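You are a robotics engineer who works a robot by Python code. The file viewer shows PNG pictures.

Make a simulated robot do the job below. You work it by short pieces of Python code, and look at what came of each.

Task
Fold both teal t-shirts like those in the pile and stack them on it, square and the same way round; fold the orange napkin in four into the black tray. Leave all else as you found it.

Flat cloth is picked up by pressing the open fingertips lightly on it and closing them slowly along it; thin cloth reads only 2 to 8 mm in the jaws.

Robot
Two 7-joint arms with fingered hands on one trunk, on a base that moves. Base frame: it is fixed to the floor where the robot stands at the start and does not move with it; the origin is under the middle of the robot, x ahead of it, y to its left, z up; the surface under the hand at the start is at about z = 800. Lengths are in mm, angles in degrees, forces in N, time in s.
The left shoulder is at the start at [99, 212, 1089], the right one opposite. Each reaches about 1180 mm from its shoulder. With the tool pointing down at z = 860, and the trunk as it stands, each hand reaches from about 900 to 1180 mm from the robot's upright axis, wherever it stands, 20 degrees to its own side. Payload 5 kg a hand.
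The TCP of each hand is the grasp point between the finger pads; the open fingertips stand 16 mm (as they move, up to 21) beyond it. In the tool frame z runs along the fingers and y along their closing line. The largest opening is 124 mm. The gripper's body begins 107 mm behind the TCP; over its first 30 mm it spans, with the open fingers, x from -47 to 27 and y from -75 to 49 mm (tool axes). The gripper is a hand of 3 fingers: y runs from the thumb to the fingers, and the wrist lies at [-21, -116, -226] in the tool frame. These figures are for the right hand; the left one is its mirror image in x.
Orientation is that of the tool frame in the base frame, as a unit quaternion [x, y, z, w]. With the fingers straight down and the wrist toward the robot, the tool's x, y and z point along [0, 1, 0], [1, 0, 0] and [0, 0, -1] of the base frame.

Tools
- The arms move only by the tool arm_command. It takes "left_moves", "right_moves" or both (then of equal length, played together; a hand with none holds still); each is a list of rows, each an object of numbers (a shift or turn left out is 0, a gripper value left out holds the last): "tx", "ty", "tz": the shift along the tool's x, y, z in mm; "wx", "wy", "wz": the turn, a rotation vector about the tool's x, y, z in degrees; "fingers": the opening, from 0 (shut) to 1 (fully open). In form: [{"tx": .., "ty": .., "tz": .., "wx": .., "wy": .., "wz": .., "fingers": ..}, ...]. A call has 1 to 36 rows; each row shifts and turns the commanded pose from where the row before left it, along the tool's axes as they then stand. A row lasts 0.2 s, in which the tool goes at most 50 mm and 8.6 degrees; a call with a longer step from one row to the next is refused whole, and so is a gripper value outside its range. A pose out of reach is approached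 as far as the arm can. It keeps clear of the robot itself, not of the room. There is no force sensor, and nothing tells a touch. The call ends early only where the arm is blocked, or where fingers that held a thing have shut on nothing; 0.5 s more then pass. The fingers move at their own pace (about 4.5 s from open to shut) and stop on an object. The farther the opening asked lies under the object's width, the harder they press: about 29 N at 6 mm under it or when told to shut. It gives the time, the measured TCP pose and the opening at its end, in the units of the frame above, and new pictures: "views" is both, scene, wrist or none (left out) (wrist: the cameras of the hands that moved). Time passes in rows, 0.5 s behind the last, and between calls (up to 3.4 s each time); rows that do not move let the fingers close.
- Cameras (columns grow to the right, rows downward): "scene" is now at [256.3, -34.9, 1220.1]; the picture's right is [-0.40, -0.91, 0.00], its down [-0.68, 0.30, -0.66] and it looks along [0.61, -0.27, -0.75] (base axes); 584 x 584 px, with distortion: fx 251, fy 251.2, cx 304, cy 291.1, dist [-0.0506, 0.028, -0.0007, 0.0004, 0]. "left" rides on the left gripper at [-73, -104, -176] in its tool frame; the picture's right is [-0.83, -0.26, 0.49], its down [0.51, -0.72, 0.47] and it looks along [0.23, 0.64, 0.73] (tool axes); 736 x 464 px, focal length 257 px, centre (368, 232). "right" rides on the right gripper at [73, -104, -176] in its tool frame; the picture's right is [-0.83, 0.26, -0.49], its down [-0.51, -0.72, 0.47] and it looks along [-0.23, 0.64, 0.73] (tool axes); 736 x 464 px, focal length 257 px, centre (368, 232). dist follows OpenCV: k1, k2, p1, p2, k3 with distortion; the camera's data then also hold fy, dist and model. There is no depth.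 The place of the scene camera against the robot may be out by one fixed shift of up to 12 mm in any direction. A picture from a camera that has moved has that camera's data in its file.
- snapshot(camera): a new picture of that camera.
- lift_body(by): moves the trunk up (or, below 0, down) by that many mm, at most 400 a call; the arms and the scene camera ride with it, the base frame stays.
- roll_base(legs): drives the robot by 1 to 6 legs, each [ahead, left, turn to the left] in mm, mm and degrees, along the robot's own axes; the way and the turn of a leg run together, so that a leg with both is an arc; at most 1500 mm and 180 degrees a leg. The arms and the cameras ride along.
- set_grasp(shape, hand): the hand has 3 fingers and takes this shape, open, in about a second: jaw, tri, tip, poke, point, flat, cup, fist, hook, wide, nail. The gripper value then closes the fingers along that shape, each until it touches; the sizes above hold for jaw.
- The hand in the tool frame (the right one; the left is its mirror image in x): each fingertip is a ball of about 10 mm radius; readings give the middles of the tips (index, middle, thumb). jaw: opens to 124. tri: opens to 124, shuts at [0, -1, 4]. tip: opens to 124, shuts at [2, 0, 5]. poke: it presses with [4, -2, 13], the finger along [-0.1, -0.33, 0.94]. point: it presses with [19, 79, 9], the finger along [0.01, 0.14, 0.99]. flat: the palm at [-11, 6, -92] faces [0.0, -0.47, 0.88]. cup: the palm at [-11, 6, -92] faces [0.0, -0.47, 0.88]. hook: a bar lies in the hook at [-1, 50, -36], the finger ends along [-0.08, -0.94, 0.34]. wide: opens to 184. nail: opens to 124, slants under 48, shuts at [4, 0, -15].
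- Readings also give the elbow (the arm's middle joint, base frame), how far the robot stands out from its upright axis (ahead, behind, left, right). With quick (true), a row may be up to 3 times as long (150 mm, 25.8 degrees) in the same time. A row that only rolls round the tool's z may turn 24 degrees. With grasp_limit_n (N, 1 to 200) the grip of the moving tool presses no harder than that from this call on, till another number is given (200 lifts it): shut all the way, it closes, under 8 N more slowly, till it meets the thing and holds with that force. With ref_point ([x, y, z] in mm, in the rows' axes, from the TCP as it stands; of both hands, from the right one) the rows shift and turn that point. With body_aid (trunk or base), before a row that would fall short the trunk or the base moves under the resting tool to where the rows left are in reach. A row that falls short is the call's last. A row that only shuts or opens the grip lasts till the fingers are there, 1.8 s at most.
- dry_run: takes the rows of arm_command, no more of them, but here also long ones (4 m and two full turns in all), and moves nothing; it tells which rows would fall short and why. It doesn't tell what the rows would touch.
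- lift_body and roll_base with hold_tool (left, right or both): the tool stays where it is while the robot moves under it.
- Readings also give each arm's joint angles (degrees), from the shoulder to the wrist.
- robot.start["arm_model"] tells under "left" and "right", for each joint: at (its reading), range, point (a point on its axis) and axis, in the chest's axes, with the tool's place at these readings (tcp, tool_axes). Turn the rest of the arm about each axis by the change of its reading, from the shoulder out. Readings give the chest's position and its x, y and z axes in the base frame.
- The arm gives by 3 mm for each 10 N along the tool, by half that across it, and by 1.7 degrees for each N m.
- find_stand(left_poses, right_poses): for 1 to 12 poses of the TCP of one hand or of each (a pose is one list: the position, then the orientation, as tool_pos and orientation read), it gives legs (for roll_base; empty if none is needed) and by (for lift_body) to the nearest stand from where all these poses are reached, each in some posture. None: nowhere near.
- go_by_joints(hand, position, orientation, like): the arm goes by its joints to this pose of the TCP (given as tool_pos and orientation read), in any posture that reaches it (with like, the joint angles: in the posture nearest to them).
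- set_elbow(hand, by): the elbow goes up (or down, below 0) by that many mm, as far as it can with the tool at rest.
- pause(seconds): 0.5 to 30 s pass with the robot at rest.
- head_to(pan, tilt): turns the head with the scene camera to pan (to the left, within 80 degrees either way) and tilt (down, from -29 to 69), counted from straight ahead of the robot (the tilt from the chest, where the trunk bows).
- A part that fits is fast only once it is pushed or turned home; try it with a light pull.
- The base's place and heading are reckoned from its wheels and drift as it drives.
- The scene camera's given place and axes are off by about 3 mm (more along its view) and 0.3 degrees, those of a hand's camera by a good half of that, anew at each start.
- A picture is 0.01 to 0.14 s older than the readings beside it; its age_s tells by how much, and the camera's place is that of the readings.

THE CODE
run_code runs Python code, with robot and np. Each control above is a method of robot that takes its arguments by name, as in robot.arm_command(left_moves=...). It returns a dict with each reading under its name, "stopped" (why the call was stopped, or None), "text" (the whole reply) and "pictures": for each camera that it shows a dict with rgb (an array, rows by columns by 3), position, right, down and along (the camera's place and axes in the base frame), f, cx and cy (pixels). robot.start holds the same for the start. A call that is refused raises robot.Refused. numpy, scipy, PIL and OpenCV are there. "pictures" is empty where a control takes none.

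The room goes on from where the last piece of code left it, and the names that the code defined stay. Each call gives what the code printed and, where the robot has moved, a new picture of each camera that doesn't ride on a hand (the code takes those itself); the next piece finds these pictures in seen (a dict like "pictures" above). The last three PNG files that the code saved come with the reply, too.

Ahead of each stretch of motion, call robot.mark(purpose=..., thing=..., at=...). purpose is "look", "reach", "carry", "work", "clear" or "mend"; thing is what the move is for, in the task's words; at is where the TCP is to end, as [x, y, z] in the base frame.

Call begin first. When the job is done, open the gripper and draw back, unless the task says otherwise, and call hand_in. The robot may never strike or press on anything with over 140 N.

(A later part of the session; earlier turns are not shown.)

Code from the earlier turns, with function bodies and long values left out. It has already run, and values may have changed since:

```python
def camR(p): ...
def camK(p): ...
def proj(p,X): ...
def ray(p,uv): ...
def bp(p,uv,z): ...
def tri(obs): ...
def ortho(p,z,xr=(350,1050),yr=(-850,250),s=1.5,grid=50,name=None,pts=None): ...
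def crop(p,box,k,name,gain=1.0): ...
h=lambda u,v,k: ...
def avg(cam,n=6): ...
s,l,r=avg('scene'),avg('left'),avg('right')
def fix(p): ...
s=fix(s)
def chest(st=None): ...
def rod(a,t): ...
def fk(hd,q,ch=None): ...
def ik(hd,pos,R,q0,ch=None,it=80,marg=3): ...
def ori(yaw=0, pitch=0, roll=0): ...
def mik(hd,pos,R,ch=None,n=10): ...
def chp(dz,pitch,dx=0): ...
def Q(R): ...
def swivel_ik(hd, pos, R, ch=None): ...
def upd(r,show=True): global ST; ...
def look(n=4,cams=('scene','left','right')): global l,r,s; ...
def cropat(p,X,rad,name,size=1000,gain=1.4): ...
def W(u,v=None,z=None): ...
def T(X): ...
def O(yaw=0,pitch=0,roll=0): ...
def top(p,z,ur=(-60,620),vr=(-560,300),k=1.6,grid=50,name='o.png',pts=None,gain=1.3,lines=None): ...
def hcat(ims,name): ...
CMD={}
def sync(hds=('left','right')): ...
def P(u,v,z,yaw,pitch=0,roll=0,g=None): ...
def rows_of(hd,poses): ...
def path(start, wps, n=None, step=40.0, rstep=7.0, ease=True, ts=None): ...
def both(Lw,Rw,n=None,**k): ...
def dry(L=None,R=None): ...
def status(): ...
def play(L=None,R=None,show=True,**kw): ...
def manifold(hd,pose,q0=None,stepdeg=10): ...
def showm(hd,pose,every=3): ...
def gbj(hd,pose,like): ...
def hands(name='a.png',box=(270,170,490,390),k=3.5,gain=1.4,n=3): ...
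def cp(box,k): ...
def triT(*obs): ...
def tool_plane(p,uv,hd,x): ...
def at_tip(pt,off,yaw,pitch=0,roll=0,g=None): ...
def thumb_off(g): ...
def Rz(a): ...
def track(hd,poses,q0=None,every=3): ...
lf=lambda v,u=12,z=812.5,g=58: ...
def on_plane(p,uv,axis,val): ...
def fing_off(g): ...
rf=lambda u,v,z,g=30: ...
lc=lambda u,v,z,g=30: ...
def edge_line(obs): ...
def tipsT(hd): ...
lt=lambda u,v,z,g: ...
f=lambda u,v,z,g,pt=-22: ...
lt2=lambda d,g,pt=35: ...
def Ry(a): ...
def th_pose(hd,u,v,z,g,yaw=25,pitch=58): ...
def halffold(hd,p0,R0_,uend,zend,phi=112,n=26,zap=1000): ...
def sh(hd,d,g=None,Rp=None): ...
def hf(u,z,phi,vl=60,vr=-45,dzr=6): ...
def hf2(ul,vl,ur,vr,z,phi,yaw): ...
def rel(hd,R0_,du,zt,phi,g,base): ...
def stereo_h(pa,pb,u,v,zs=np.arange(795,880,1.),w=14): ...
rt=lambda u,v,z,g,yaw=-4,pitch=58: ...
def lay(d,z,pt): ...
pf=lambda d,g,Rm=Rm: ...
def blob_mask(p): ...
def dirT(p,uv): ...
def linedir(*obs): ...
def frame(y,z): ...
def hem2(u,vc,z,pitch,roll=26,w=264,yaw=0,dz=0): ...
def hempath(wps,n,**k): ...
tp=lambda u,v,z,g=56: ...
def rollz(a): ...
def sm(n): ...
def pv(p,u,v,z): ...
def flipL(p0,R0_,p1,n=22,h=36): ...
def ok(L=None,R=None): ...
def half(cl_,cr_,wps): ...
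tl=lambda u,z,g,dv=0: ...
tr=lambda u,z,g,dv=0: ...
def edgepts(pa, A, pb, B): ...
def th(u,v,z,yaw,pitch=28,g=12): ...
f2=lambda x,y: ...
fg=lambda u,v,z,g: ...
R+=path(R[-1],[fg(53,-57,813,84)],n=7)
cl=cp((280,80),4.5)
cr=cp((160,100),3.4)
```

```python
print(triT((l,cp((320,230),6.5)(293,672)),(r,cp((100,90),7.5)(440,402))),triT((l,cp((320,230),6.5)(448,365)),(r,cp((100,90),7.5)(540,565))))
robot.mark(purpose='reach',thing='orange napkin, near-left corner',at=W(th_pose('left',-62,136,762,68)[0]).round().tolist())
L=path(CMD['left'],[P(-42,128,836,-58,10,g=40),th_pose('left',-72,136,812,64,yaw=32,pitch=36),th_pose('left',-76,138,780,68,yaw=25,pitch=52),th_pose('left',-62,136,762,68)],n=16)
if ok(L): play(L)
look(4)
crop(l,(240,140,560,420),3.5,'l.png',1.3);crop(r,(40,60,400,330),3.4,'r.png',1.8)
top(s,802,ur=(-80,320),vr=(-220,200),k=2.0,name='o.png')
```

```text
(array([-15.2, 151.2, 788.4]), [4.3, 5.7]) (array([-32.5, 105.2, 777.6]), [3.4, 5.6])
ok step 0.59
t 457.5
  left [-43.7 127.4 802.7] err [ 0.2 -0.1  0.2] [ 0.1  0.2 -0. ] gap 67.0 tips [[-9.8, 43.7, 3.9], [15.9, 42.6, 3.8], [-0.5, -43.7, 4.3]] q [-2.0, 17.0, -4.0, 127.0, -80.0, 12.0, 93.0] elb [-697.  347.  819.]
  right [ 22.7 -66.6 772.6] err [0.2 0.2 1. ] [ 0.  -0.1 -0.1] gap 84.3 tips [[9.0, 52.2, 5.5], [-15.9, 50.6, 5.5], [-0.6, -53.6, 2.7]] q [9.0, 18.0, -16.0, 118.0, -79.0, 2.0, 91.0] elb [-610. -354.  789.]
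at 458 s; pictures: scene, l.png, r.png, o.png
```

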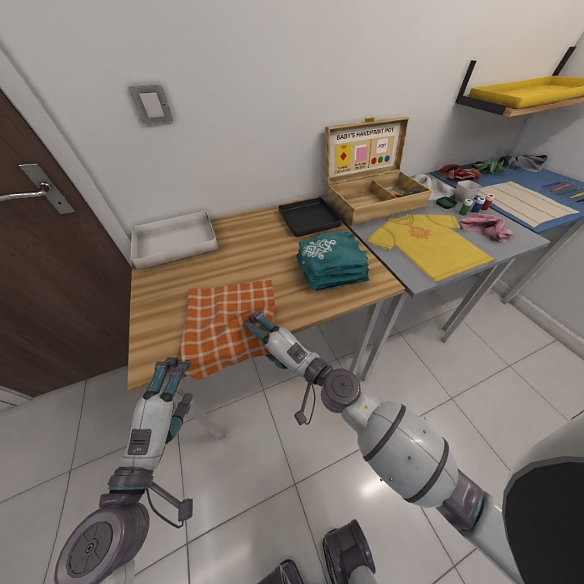

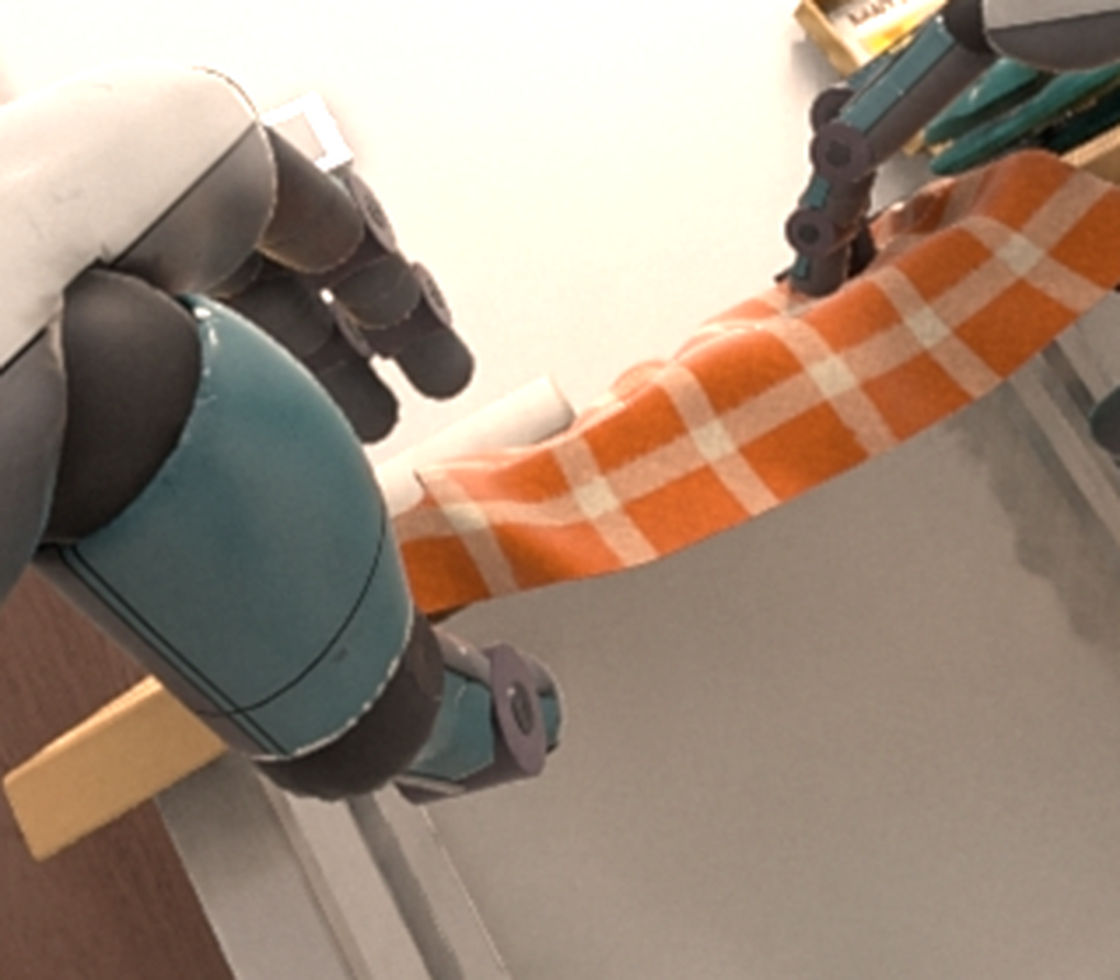

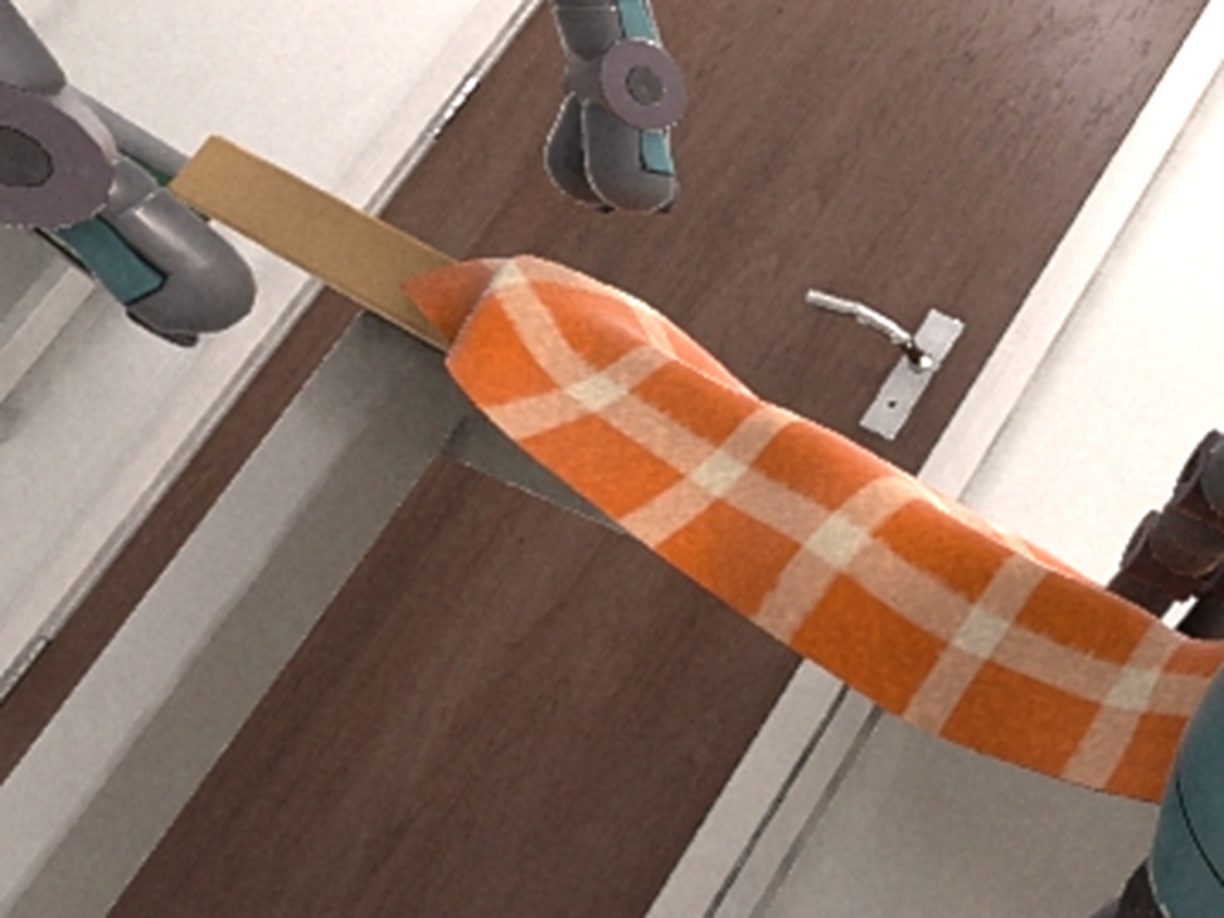

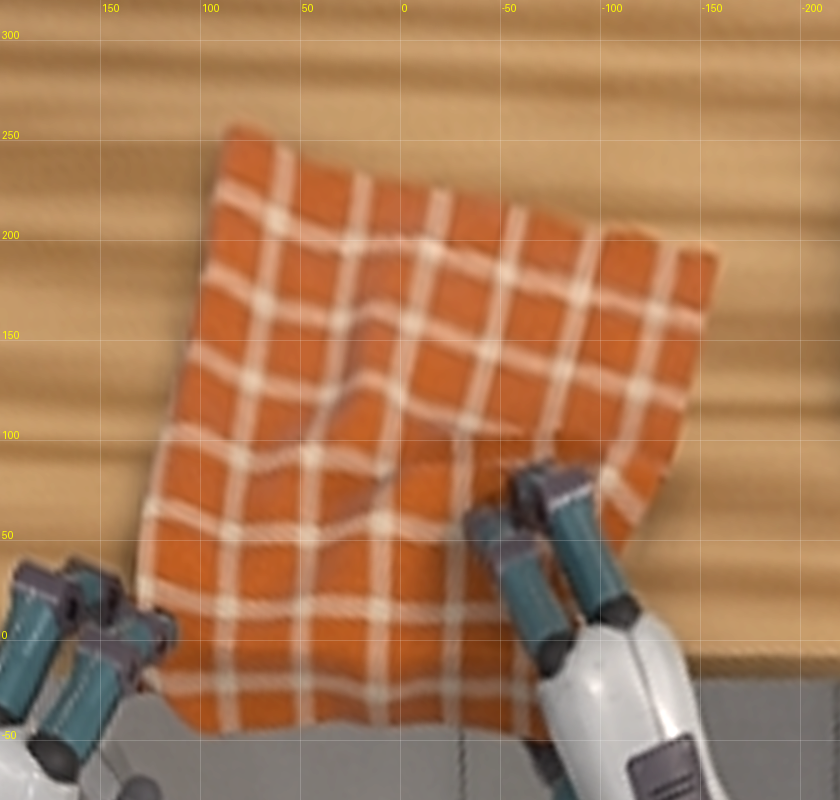

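```python
tl=lambda u,z,g,v=124: th_pose('left',u,v,z,g)
robot.mark(purpose='reach',thing='orange napkin, near-left corner',at=W(tl(-18,795,36)[0]).round().tolist())
L=path(CMD['left'],[tl(-40,757,68,128),tl(-12,758,68),tl(-13,768,68),tl(-16.5,776,62),tl(-17,786,52),tl(-18,795,40)],n=14)
if ok(L): play(L)
look(4)
crop(l,(260,180,500,400),4,'l.png',1.3);crop(r,(60,40,300,240),4.6,'r.png',1.8)
cropat(s,W([-10,120,800]),80,'o.png',800)
```

```text
ok step 0.17
t 461.2
  left [ -6.7 117.6 823.3] err [-0.2 -1.  -0.4] [ 0.1 -0.   0.1] gap 48.0 tips [[-8.6, 29.9, 5.2], [16.1, 30.1, 4.8], [-0.1, -40.5, 3.9]] q [7.0, 35.0, -18.0, 127.0, -75.0, -8.0, 98.0] elb [-606.  474.  847.]
  right [ 22.6 -66.7 772.6] err [0.1 0.1 1. ] [-0.   0.1 -0.1] gap 82.5 tips [[8.1, 51.6, 5.1], [-15.2, 51.9, 4.0], [-0.6, -53.6, 2.7]] q [9.0, 19.0, -16.0, 118.0, -79.0, 2.0, 91.0] elb [-608. -359.  791.]
o.png (153, 334, 223, 404) 11.428571428571429
at 462 s; pictures: scene, l.png, r.png, o.png
```

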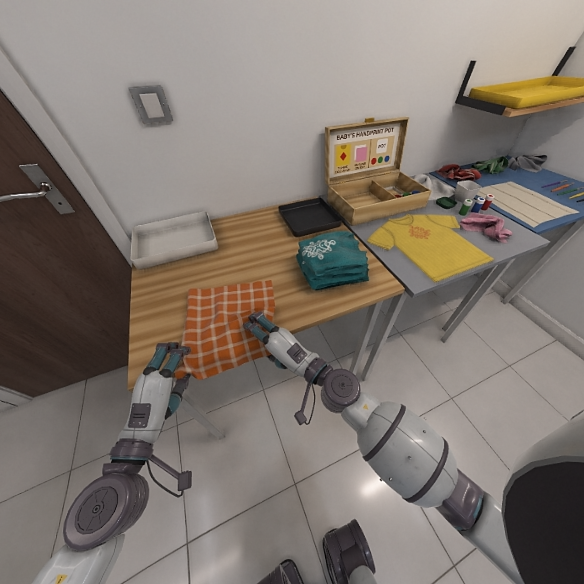

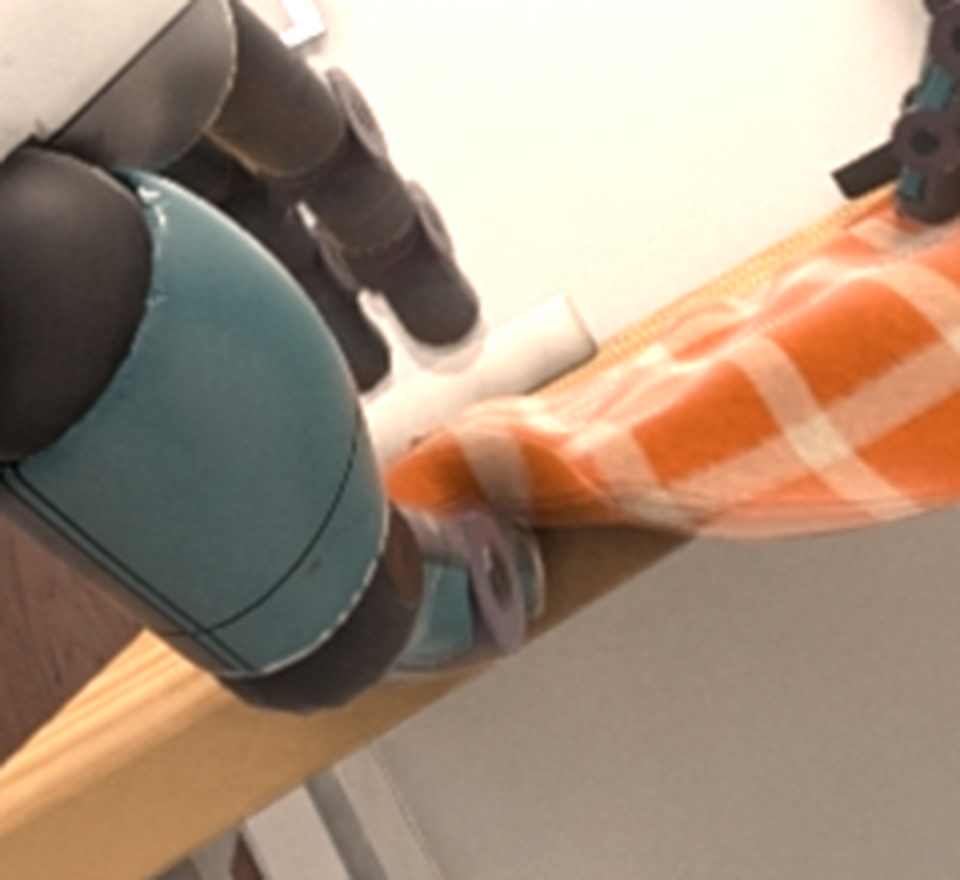

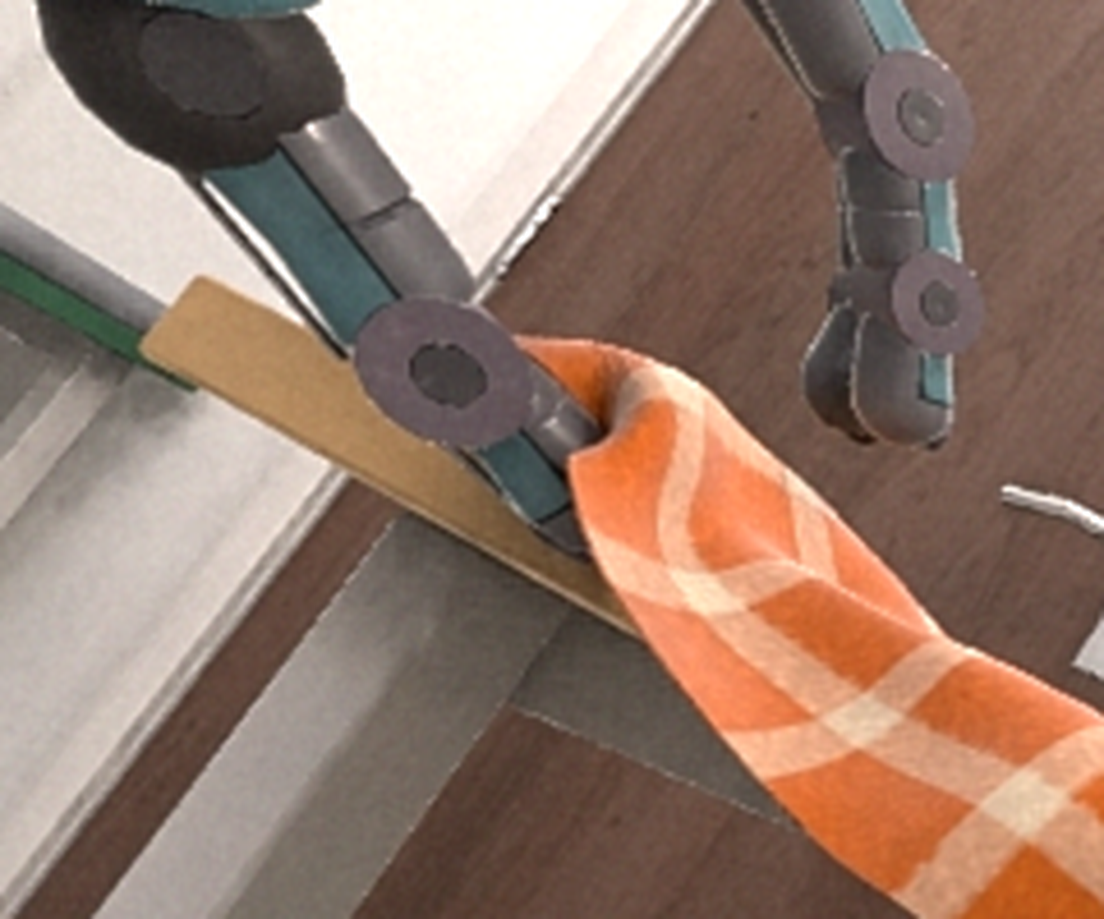

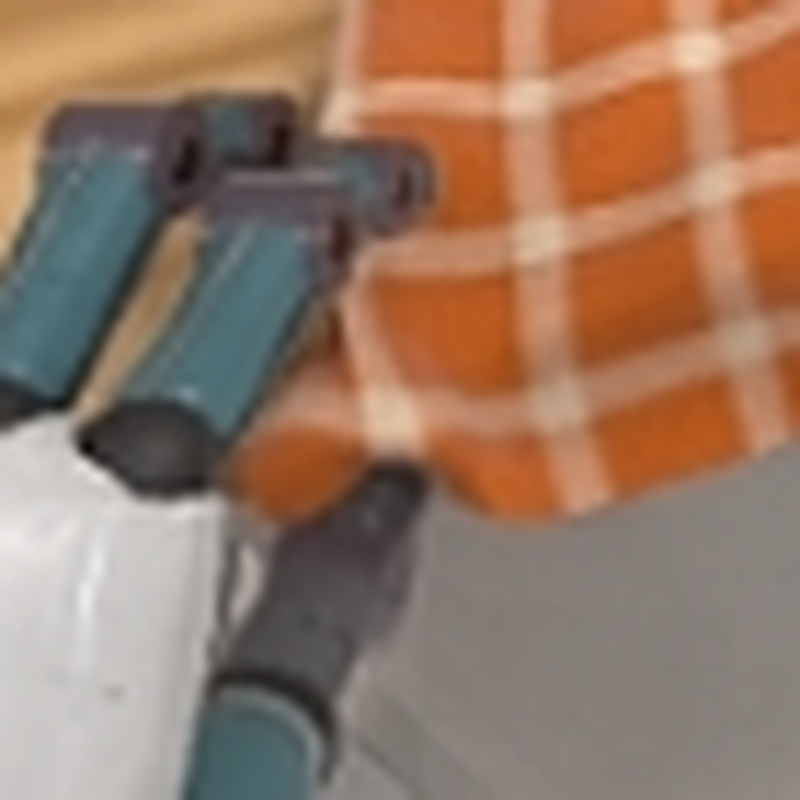

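```python
L=[tl(-19.5,797,34),tl(-20,799,28),tl(-20,799.5,21),tl(-20,800,14),tl(-20,800,7),tl(-20,800,0)]+[tl(-20,800,0)]*3
if ok(L): play(L,grasp_limit_n=22)
look(4)
crop(l,(260,180,500,400),4,'l.png',1.3);crop(r,(60,40,300,240),4.6,'r.png',1.8)
cropat(s,W([-10,120,800]),80,'o.png',800)
```

```text
ok step 0.07
t 464.6
  left [-18.2 122.7 811.5] err [ 0.  -0.5 -0.2] [-0.  -0.1  0. ] gap 8.2 tips [[-7.8, 12.4, 4.1], [15.3, 9.2, 2.5], [-2.0, -5.0, 0.2]] q [2.0, 25.0, -10.0, 126.0, -80.0, 2.0, 98.0] elb [-651.  409.  825.]
  right [ 22.6 -66.8 772.6] err [ 0.2 -0.   1. ] [-0.   0.1 -0.1] gap 82.5 tips [[8.1, 51.6, 5.1], [-15.2, 51.9, 4.0], [-0.6, -53.6, 2.7]] q [9.0, 19.0, -16.0, 118.0, -79.0, 2.0, 91.0] elb [-607. -360.  791.]
o.png (153, 334, 223, 404) 11.428571428571429
at 465 s; pictures: scene, l.png, r.png, o.png
```

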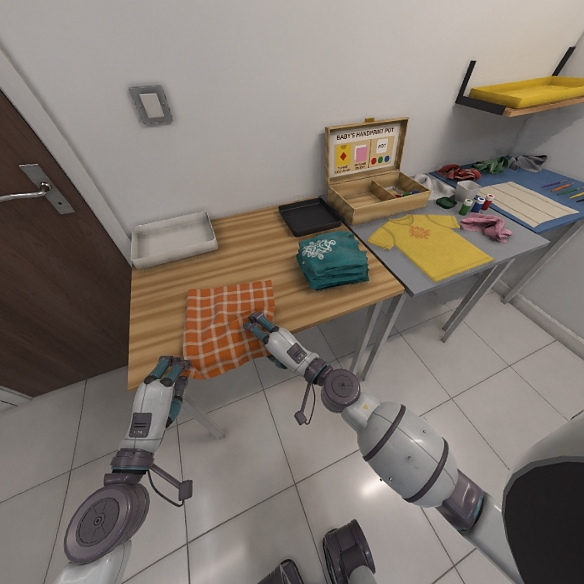

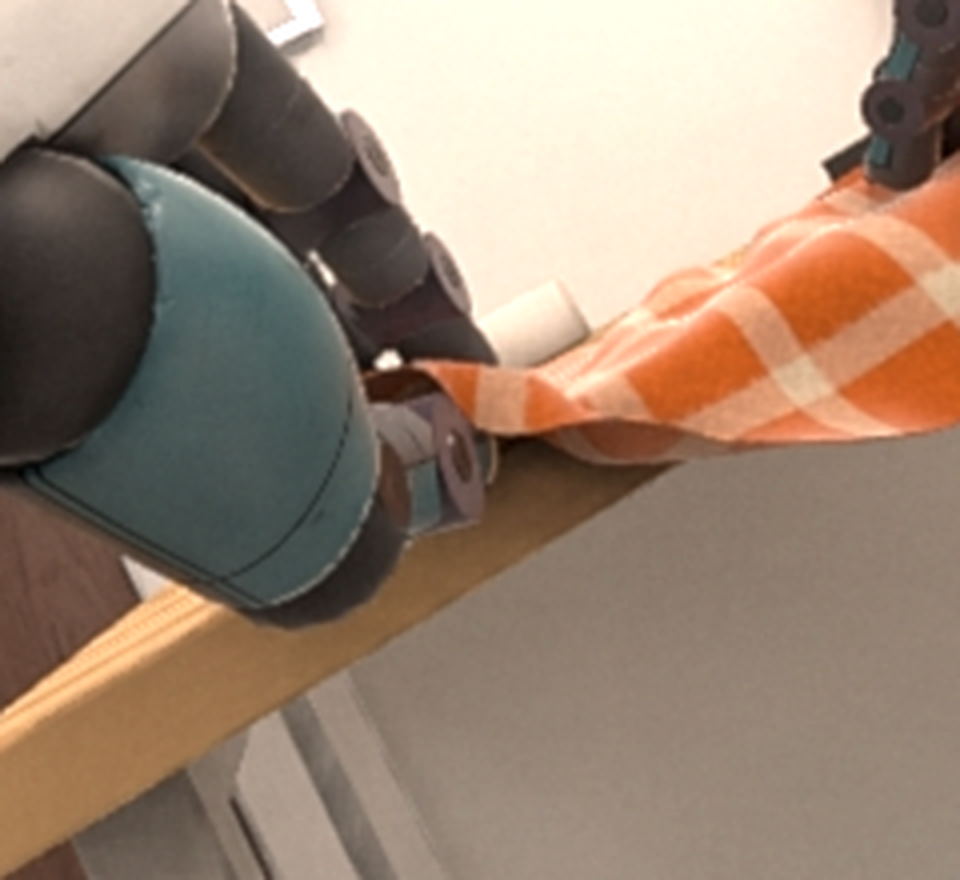

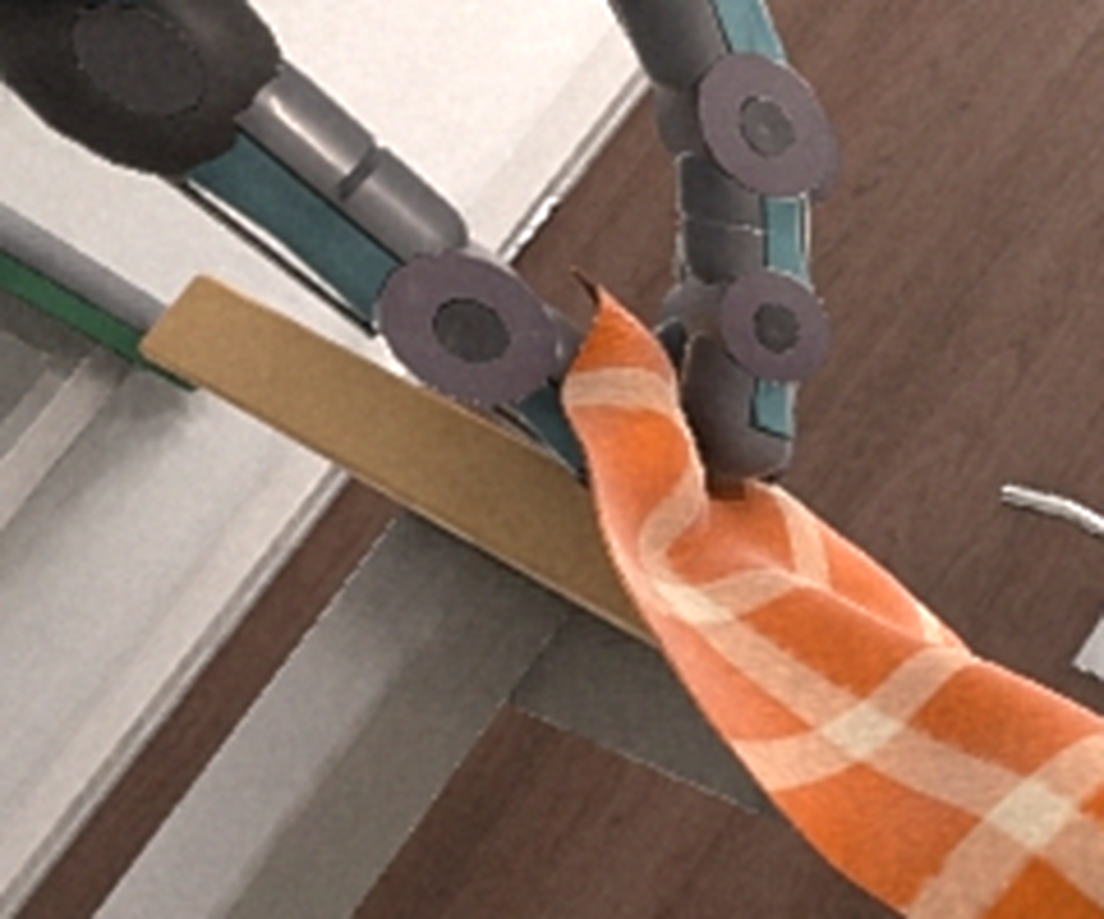

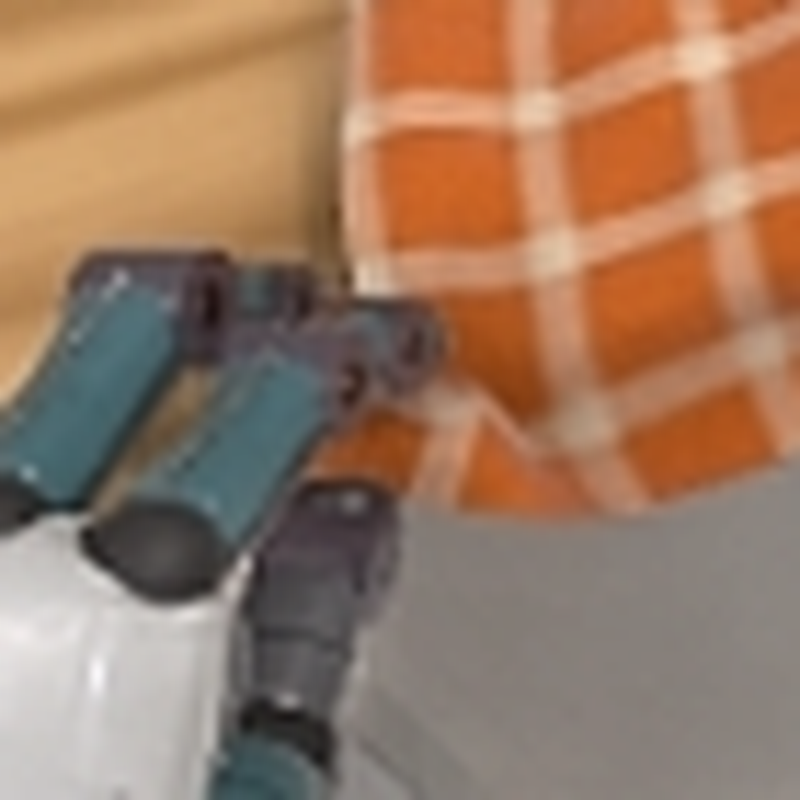

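```python
c=proj(l,W([-25,-85,785]));print(c)
crop(l,(int(c[0]-70),int(c[1]-60),int(c[0]+70),int(c[1]+60)),8,'l.png',1.3)
cropat(s,W([-10,-90,800]),90,'o.png',800)
```

```text
[573.25411927 202.76929682]
o.png (230, 298, 310, 378) 10.0
at 465 s; pictures: l.png, o.png
```

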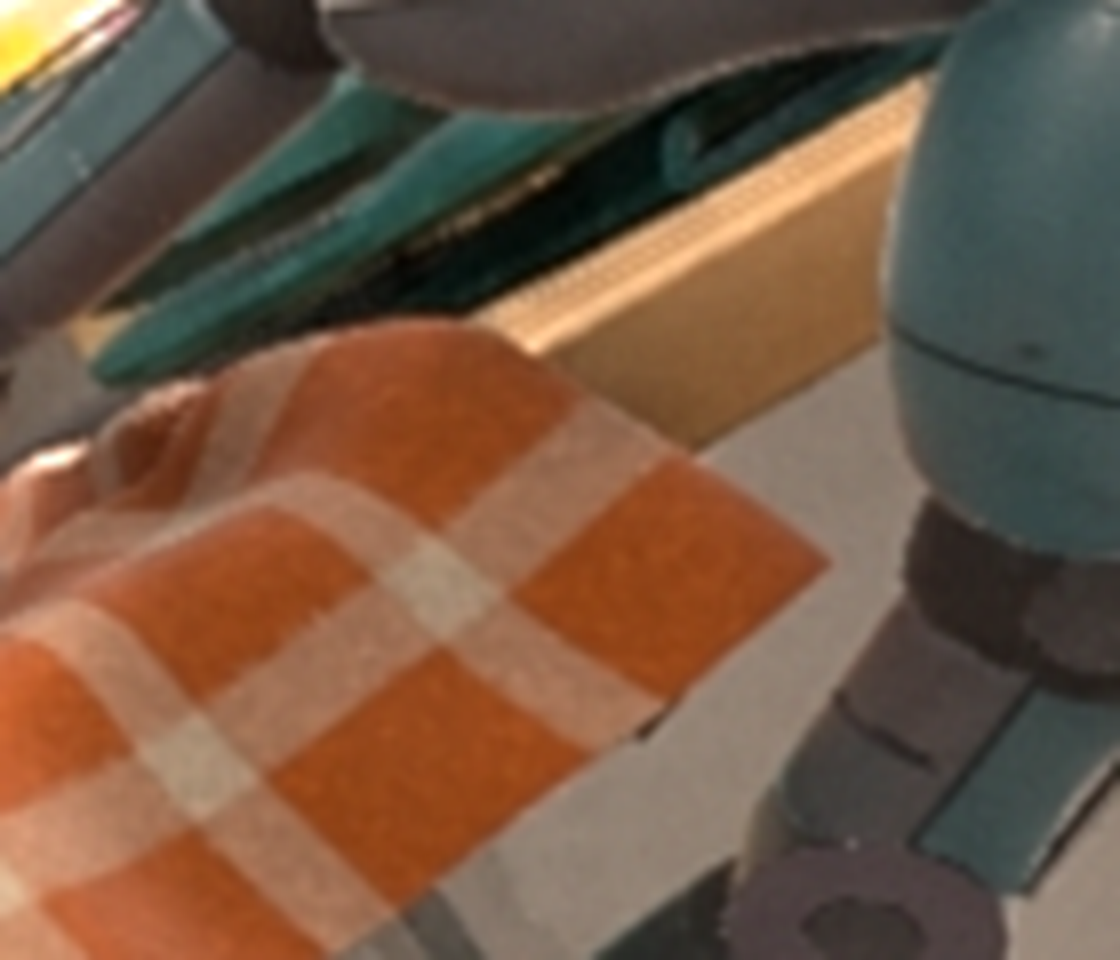

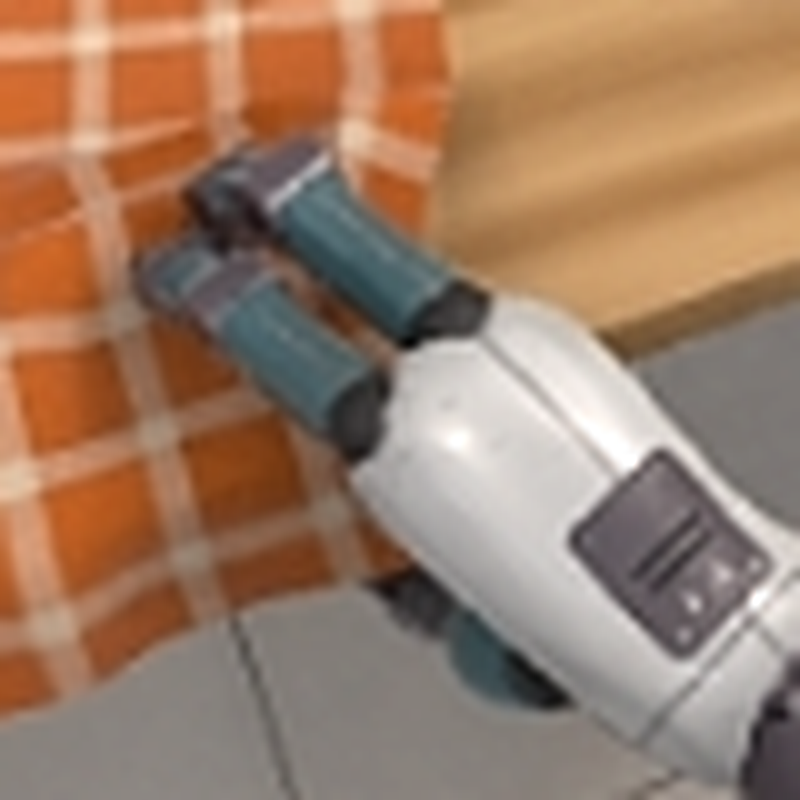

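```python
b=(int(c[0]-70),int(c[1]-60));cl=cp(b,8)
for nm,px in (('fold corner',(830,565)),('tip',(643,738)),('s5 end',(620,735)),('s4 end',(365,935)),('fold at table',(500,335))):
    print(nm,[on_plane(l,cl(*px),0,u).tolist() for u in (-8,-18,-28,-38)])
```

```text
fold corner [[-8.0, -129.7, 757.7], [-18.0, -117.7, 760.3], [-28.0, -105.6, 762.8], [-38.0, -93.6, 765.4]]
tip [[-8.0, -91.2, 752.3], [-18.0, -80.9, 755.1], [-28.0, -70.5, 757.9], [-38.0, -60.2, 760.7]]
s5 end [[-8.0, -88.7, 754.0], [-18.0, -78.5, 756.8], [-28.0, -68.2, 759.5], [-38.0, -58.0, 762.3]]
s4 end [[-8.0, -42.8, 750.5], [-18.0, -34.6, 753.4], [-28.0, -26.4, 756.3], [-38.0, -18.2, 759.2]]
fold at table [[-8.0, -109.4, 803.2], [-18.0, -98.2, 803.8], [-28.0, -87.1, 804.4], [-38.0, -75.9, 804.9]]
at 465 s; pictures: none, as the robot has not moved
```

```python
tr=lambda u,v,z,g: th_pose('right',u,v,z,g)
robot.mark(purpose='reach',thing='orange napkin, near-right corner',at=W(tr(-28,-104,800,36)[0]).round().tolist())
R=path(CMD['right'],[tr(0,-72,736,82),tr(-6,-56,748,72),tr(-10,-56,763,58),tr(-17,-62,778,48),tr(-22,-82,788,44),tr(-27,-104,797,40)],n=18,ts=[0,1,2,3,4,5,6])
R+=[R[-1]]*2
if ok(None,R): play(None,R)
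look(4)
c=proj(l,W([-25,-95,795]));crop(l,(int(c[0]-70),int(c[1]-60),int(c[0]+70),int(c[1]+60)),8,'l.png',1.3)
crop(r,(230,200,450,400),4.6,'r.png',1.8)
cropat(s,W([-10,-90,800]),90,'o.png',800)
```

```text
ok step 0.18
t 468.8
  left [-18.1 122.8 811.5] err [ 0.1 -0.4 -0.2] [-0.  -0.1  0. ] gap 5.5 tips [[-8.5, 12.5, 5.1], [14.2, 8.5, 3.1], [-0.6, -5.2, 1.4]] q [2.0, 25.0, -10.0, 126.0, -80.0, 2.0, 98.0] elb [-651.  410.  825.]
  right [-15.6 -97.9 825.4] err [ 0.   0.8 -0.3] [-0.  0.  0.] gap 42.1 tips [[9.1, 29.8, 4.5], [-15.4, 30.2, 4.8], [-0.2, -31.2, 3.0]] q [8.0, 34.0, -21.0, 128.0, -70.0, -11.0, 91.0] elb [-603. -471.  844.]
o.png (230, 298, 310, 378) 10.0
at 469 s; pictures: scene, l.png, r.png, o.png
```

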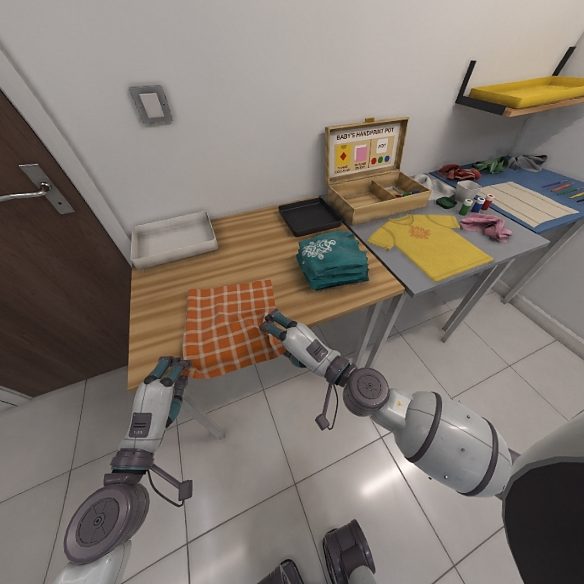

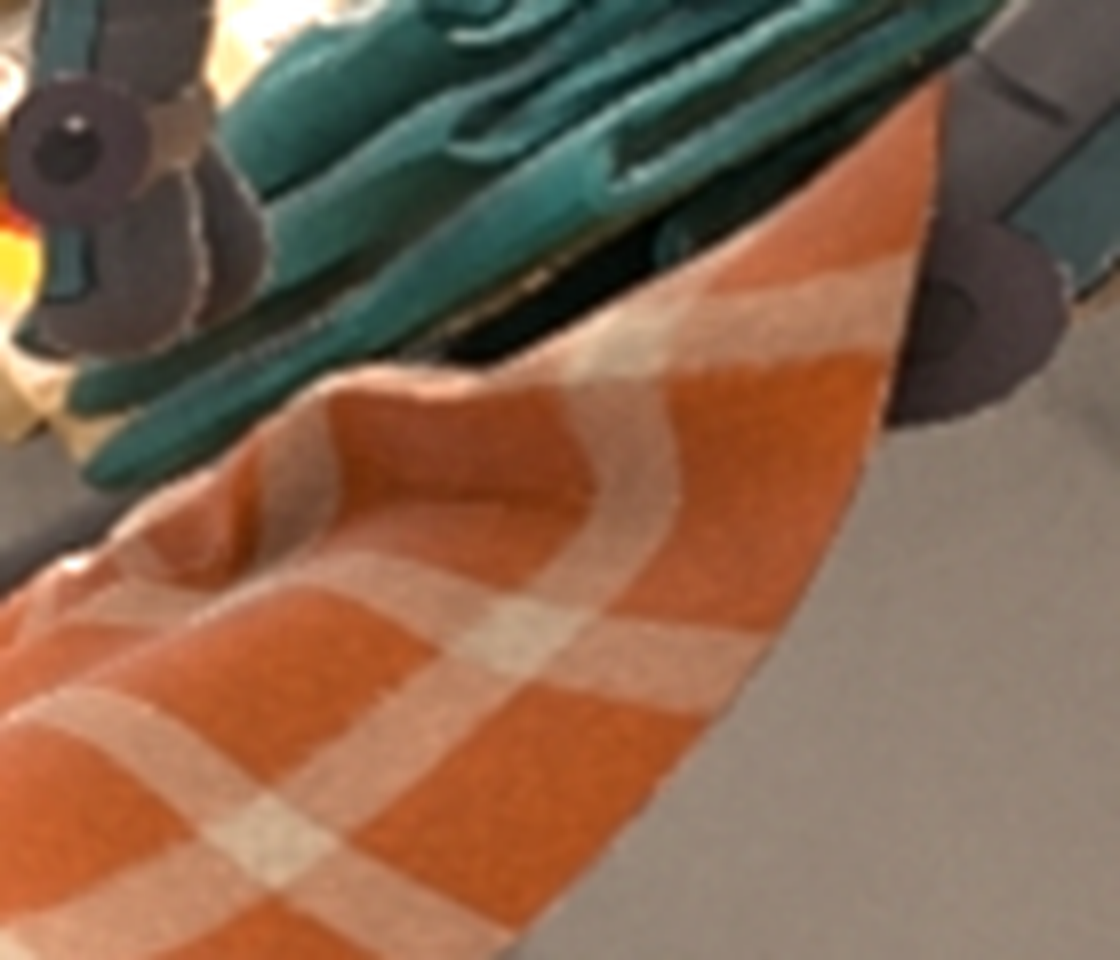

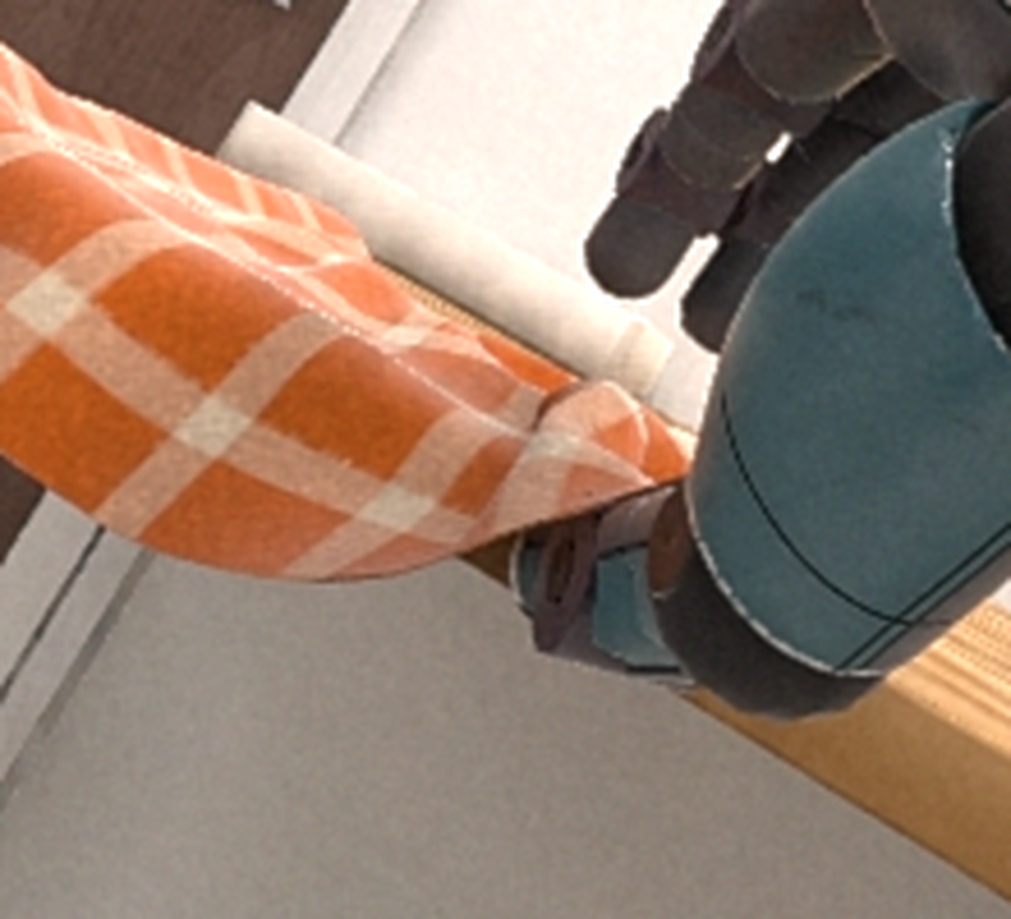

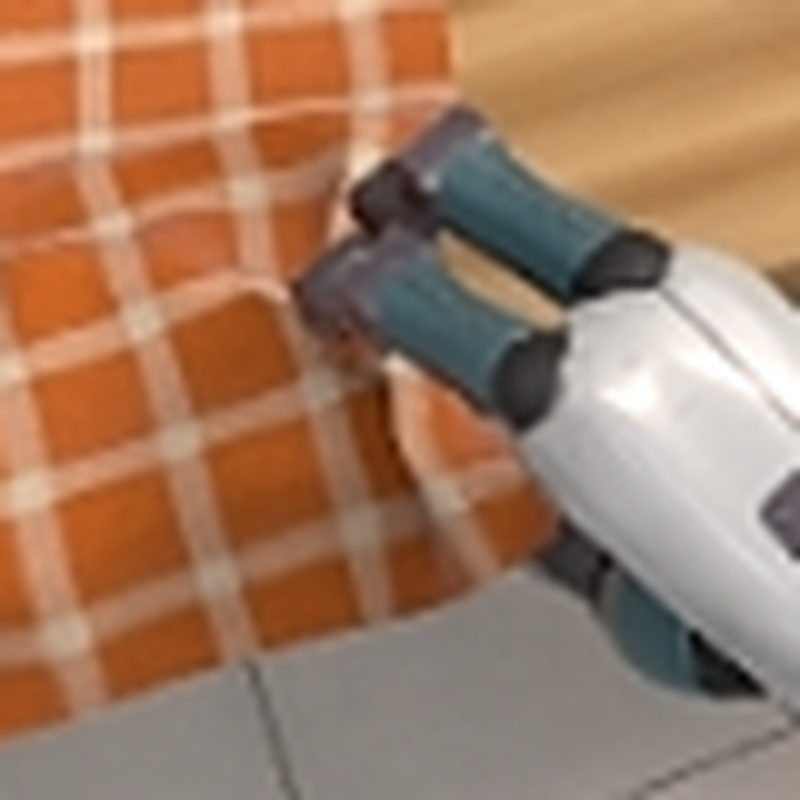

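```python
b=(int(c[0]-70),int(c[1]-60));cl=cp(b,8);cr=cp((230,200),4.6)
print(triT((l,cl(630,335)),(r,cr(560,445))),triT((l,cl(515,635)),(r,cr(405,510))),[on_plane(l,cl(945,75),2,z) for z in (805,812,820)])
R=[tr(-28,-105,799,34),tr(-29,-106,800.5,28),tr(-29,-106,802,21),tr(-29,-106,803,14),tr(-29,-106,803.5,7),tr(-29,-106,804,0)]+[tr(-29,-106,804,0)]*3
if ok(None,R): play(None,R,grasp_limit_n=22)
look(4)
c=proj(l,W([-25,-95,795]));crop(l,(int(c[0]-70),int(c[1]-60),int(c[0]+70),int(c[1]+60)),8,'l.png',1.3)
crop(r,(230,200,450,400),4.6,'r.png',1.8)
top(s,802,ur=(-80,320),vr=(-220,200),k=2.0,name='o.png')
```

```text
(array([-43.1, -93.1, 810.5]), [3.5, 4.3]) (array([-27.8, -73.1, 786.9]), [3.6, 4.2]) [array([ 3161.2, -5111.3,   805. ]), array([ 1019.9, -1797.8,   812. ]), array([-1427.4,  1988.9,   820. ])]
ok step 0.06
t 471.1
  left [-18.2 122.7 811.5] err [ 0.  -0.5 -0.2] [-0.  -0.1  0. ] gap 5.5 tips [[-8.5, 12.5, 5.1], [14.2, 8.5, 3.1], [-0.6, -5.2, 1.4]] q [2.0, 25.0, -10.0, 126.0, -80.0, 2.0, 98.0] elb [-651.  410.  825.]
  right [ -26.5 -104.8  815.9] err [0.7 0.4 0.2] [-0.  0.  0.] gap 0.0 tips [[6.5, 6.5, 6.3], [-15.9, 1.3, 4.8], [-1.8, -11.7, 4.9]] q [4.0, 30.0, -16.0, 128.0, -75.0, -5.0, 94.0] elb [-636. -441.  836.]
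at 471 s; pictures: scene, l.png, r.png, o.png
```

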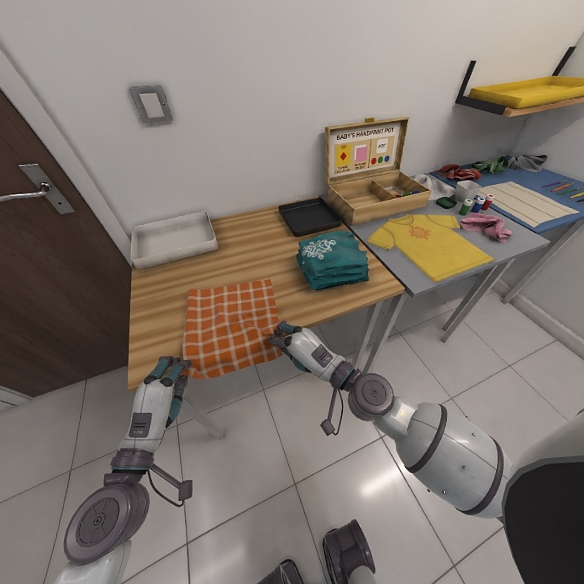

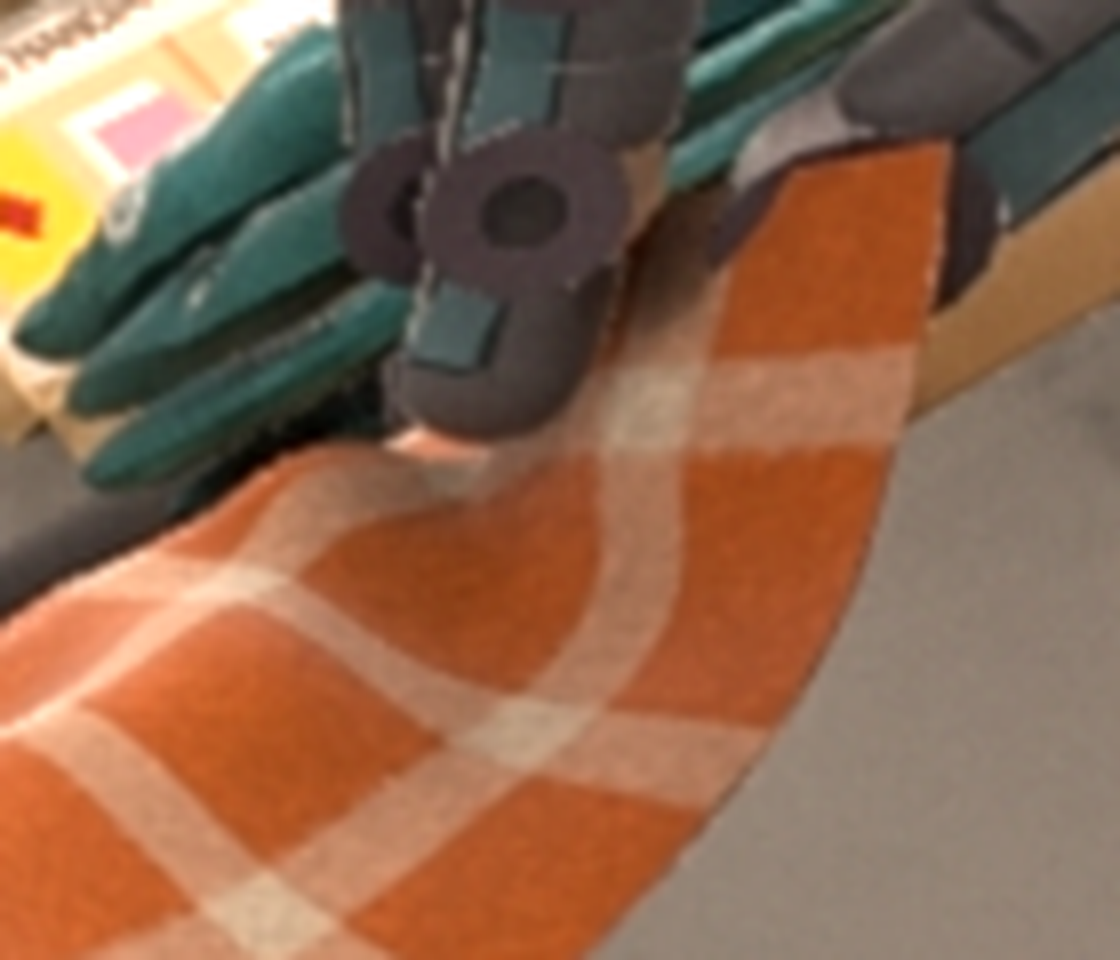

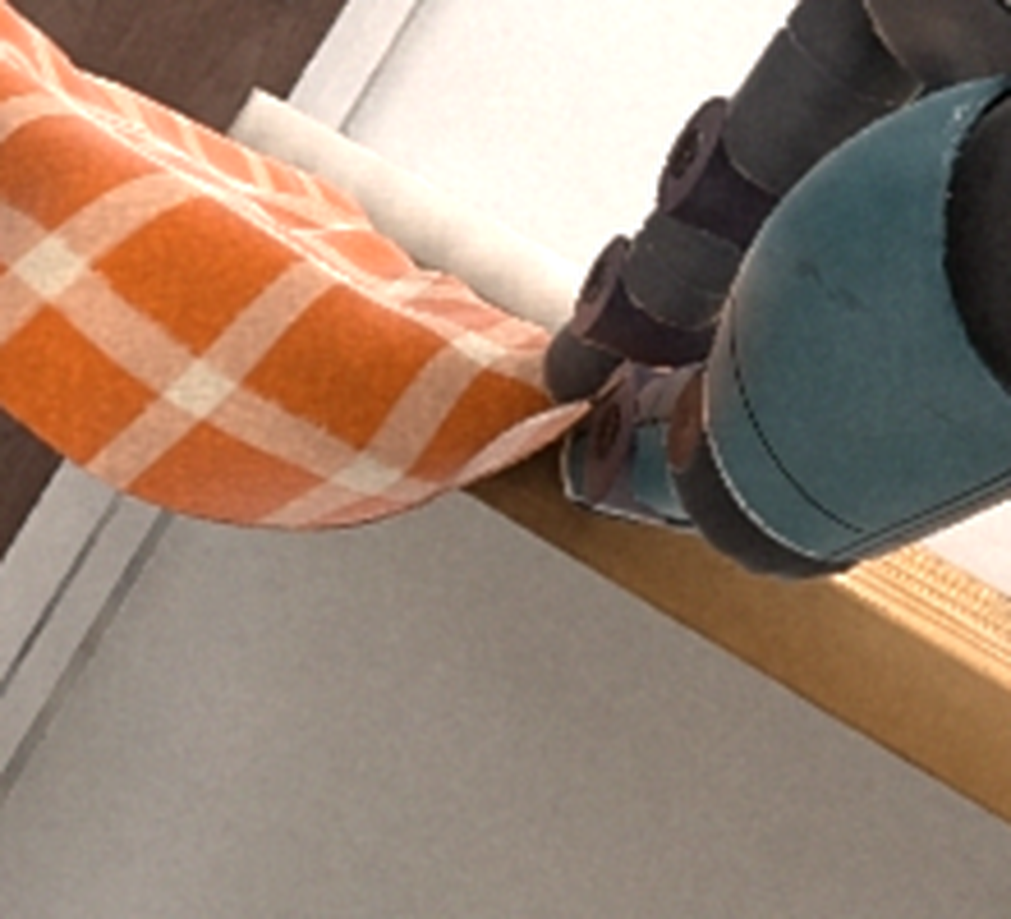

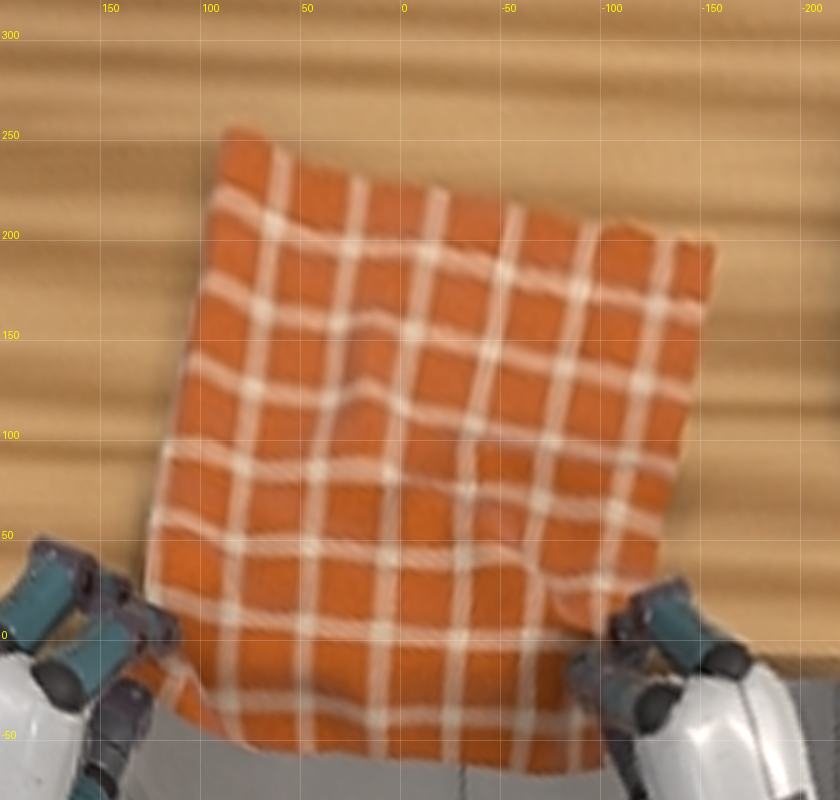

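```python
print(Ry(40)@np.array([1,0,0]))
RcL=CMD['left'][1].copy();RcR=CMD['right'][1].copy()
def nk(u,z,phi,w=238,vc=10,du=0,dz=0,dv=0):
    return (np.array([u-du/2,vc+w/2,z+dz/2]),Ry(phi)@RcL,0),(np.array([u+du/2,vc-w/2,z+3-dz/2]),Ry(phi)@RcR,0)
wps=[nk(20,880,10,232),nk(105,990,28,236,dz=6),nk(215,1095,45,238,dz=12)]
L,R=hempath(wps,18)
ok(L,R)
```

```text
[ 0.76604444  0.         -0.64278761]
ok step 0.46
at 471 s; pictures: scene
```

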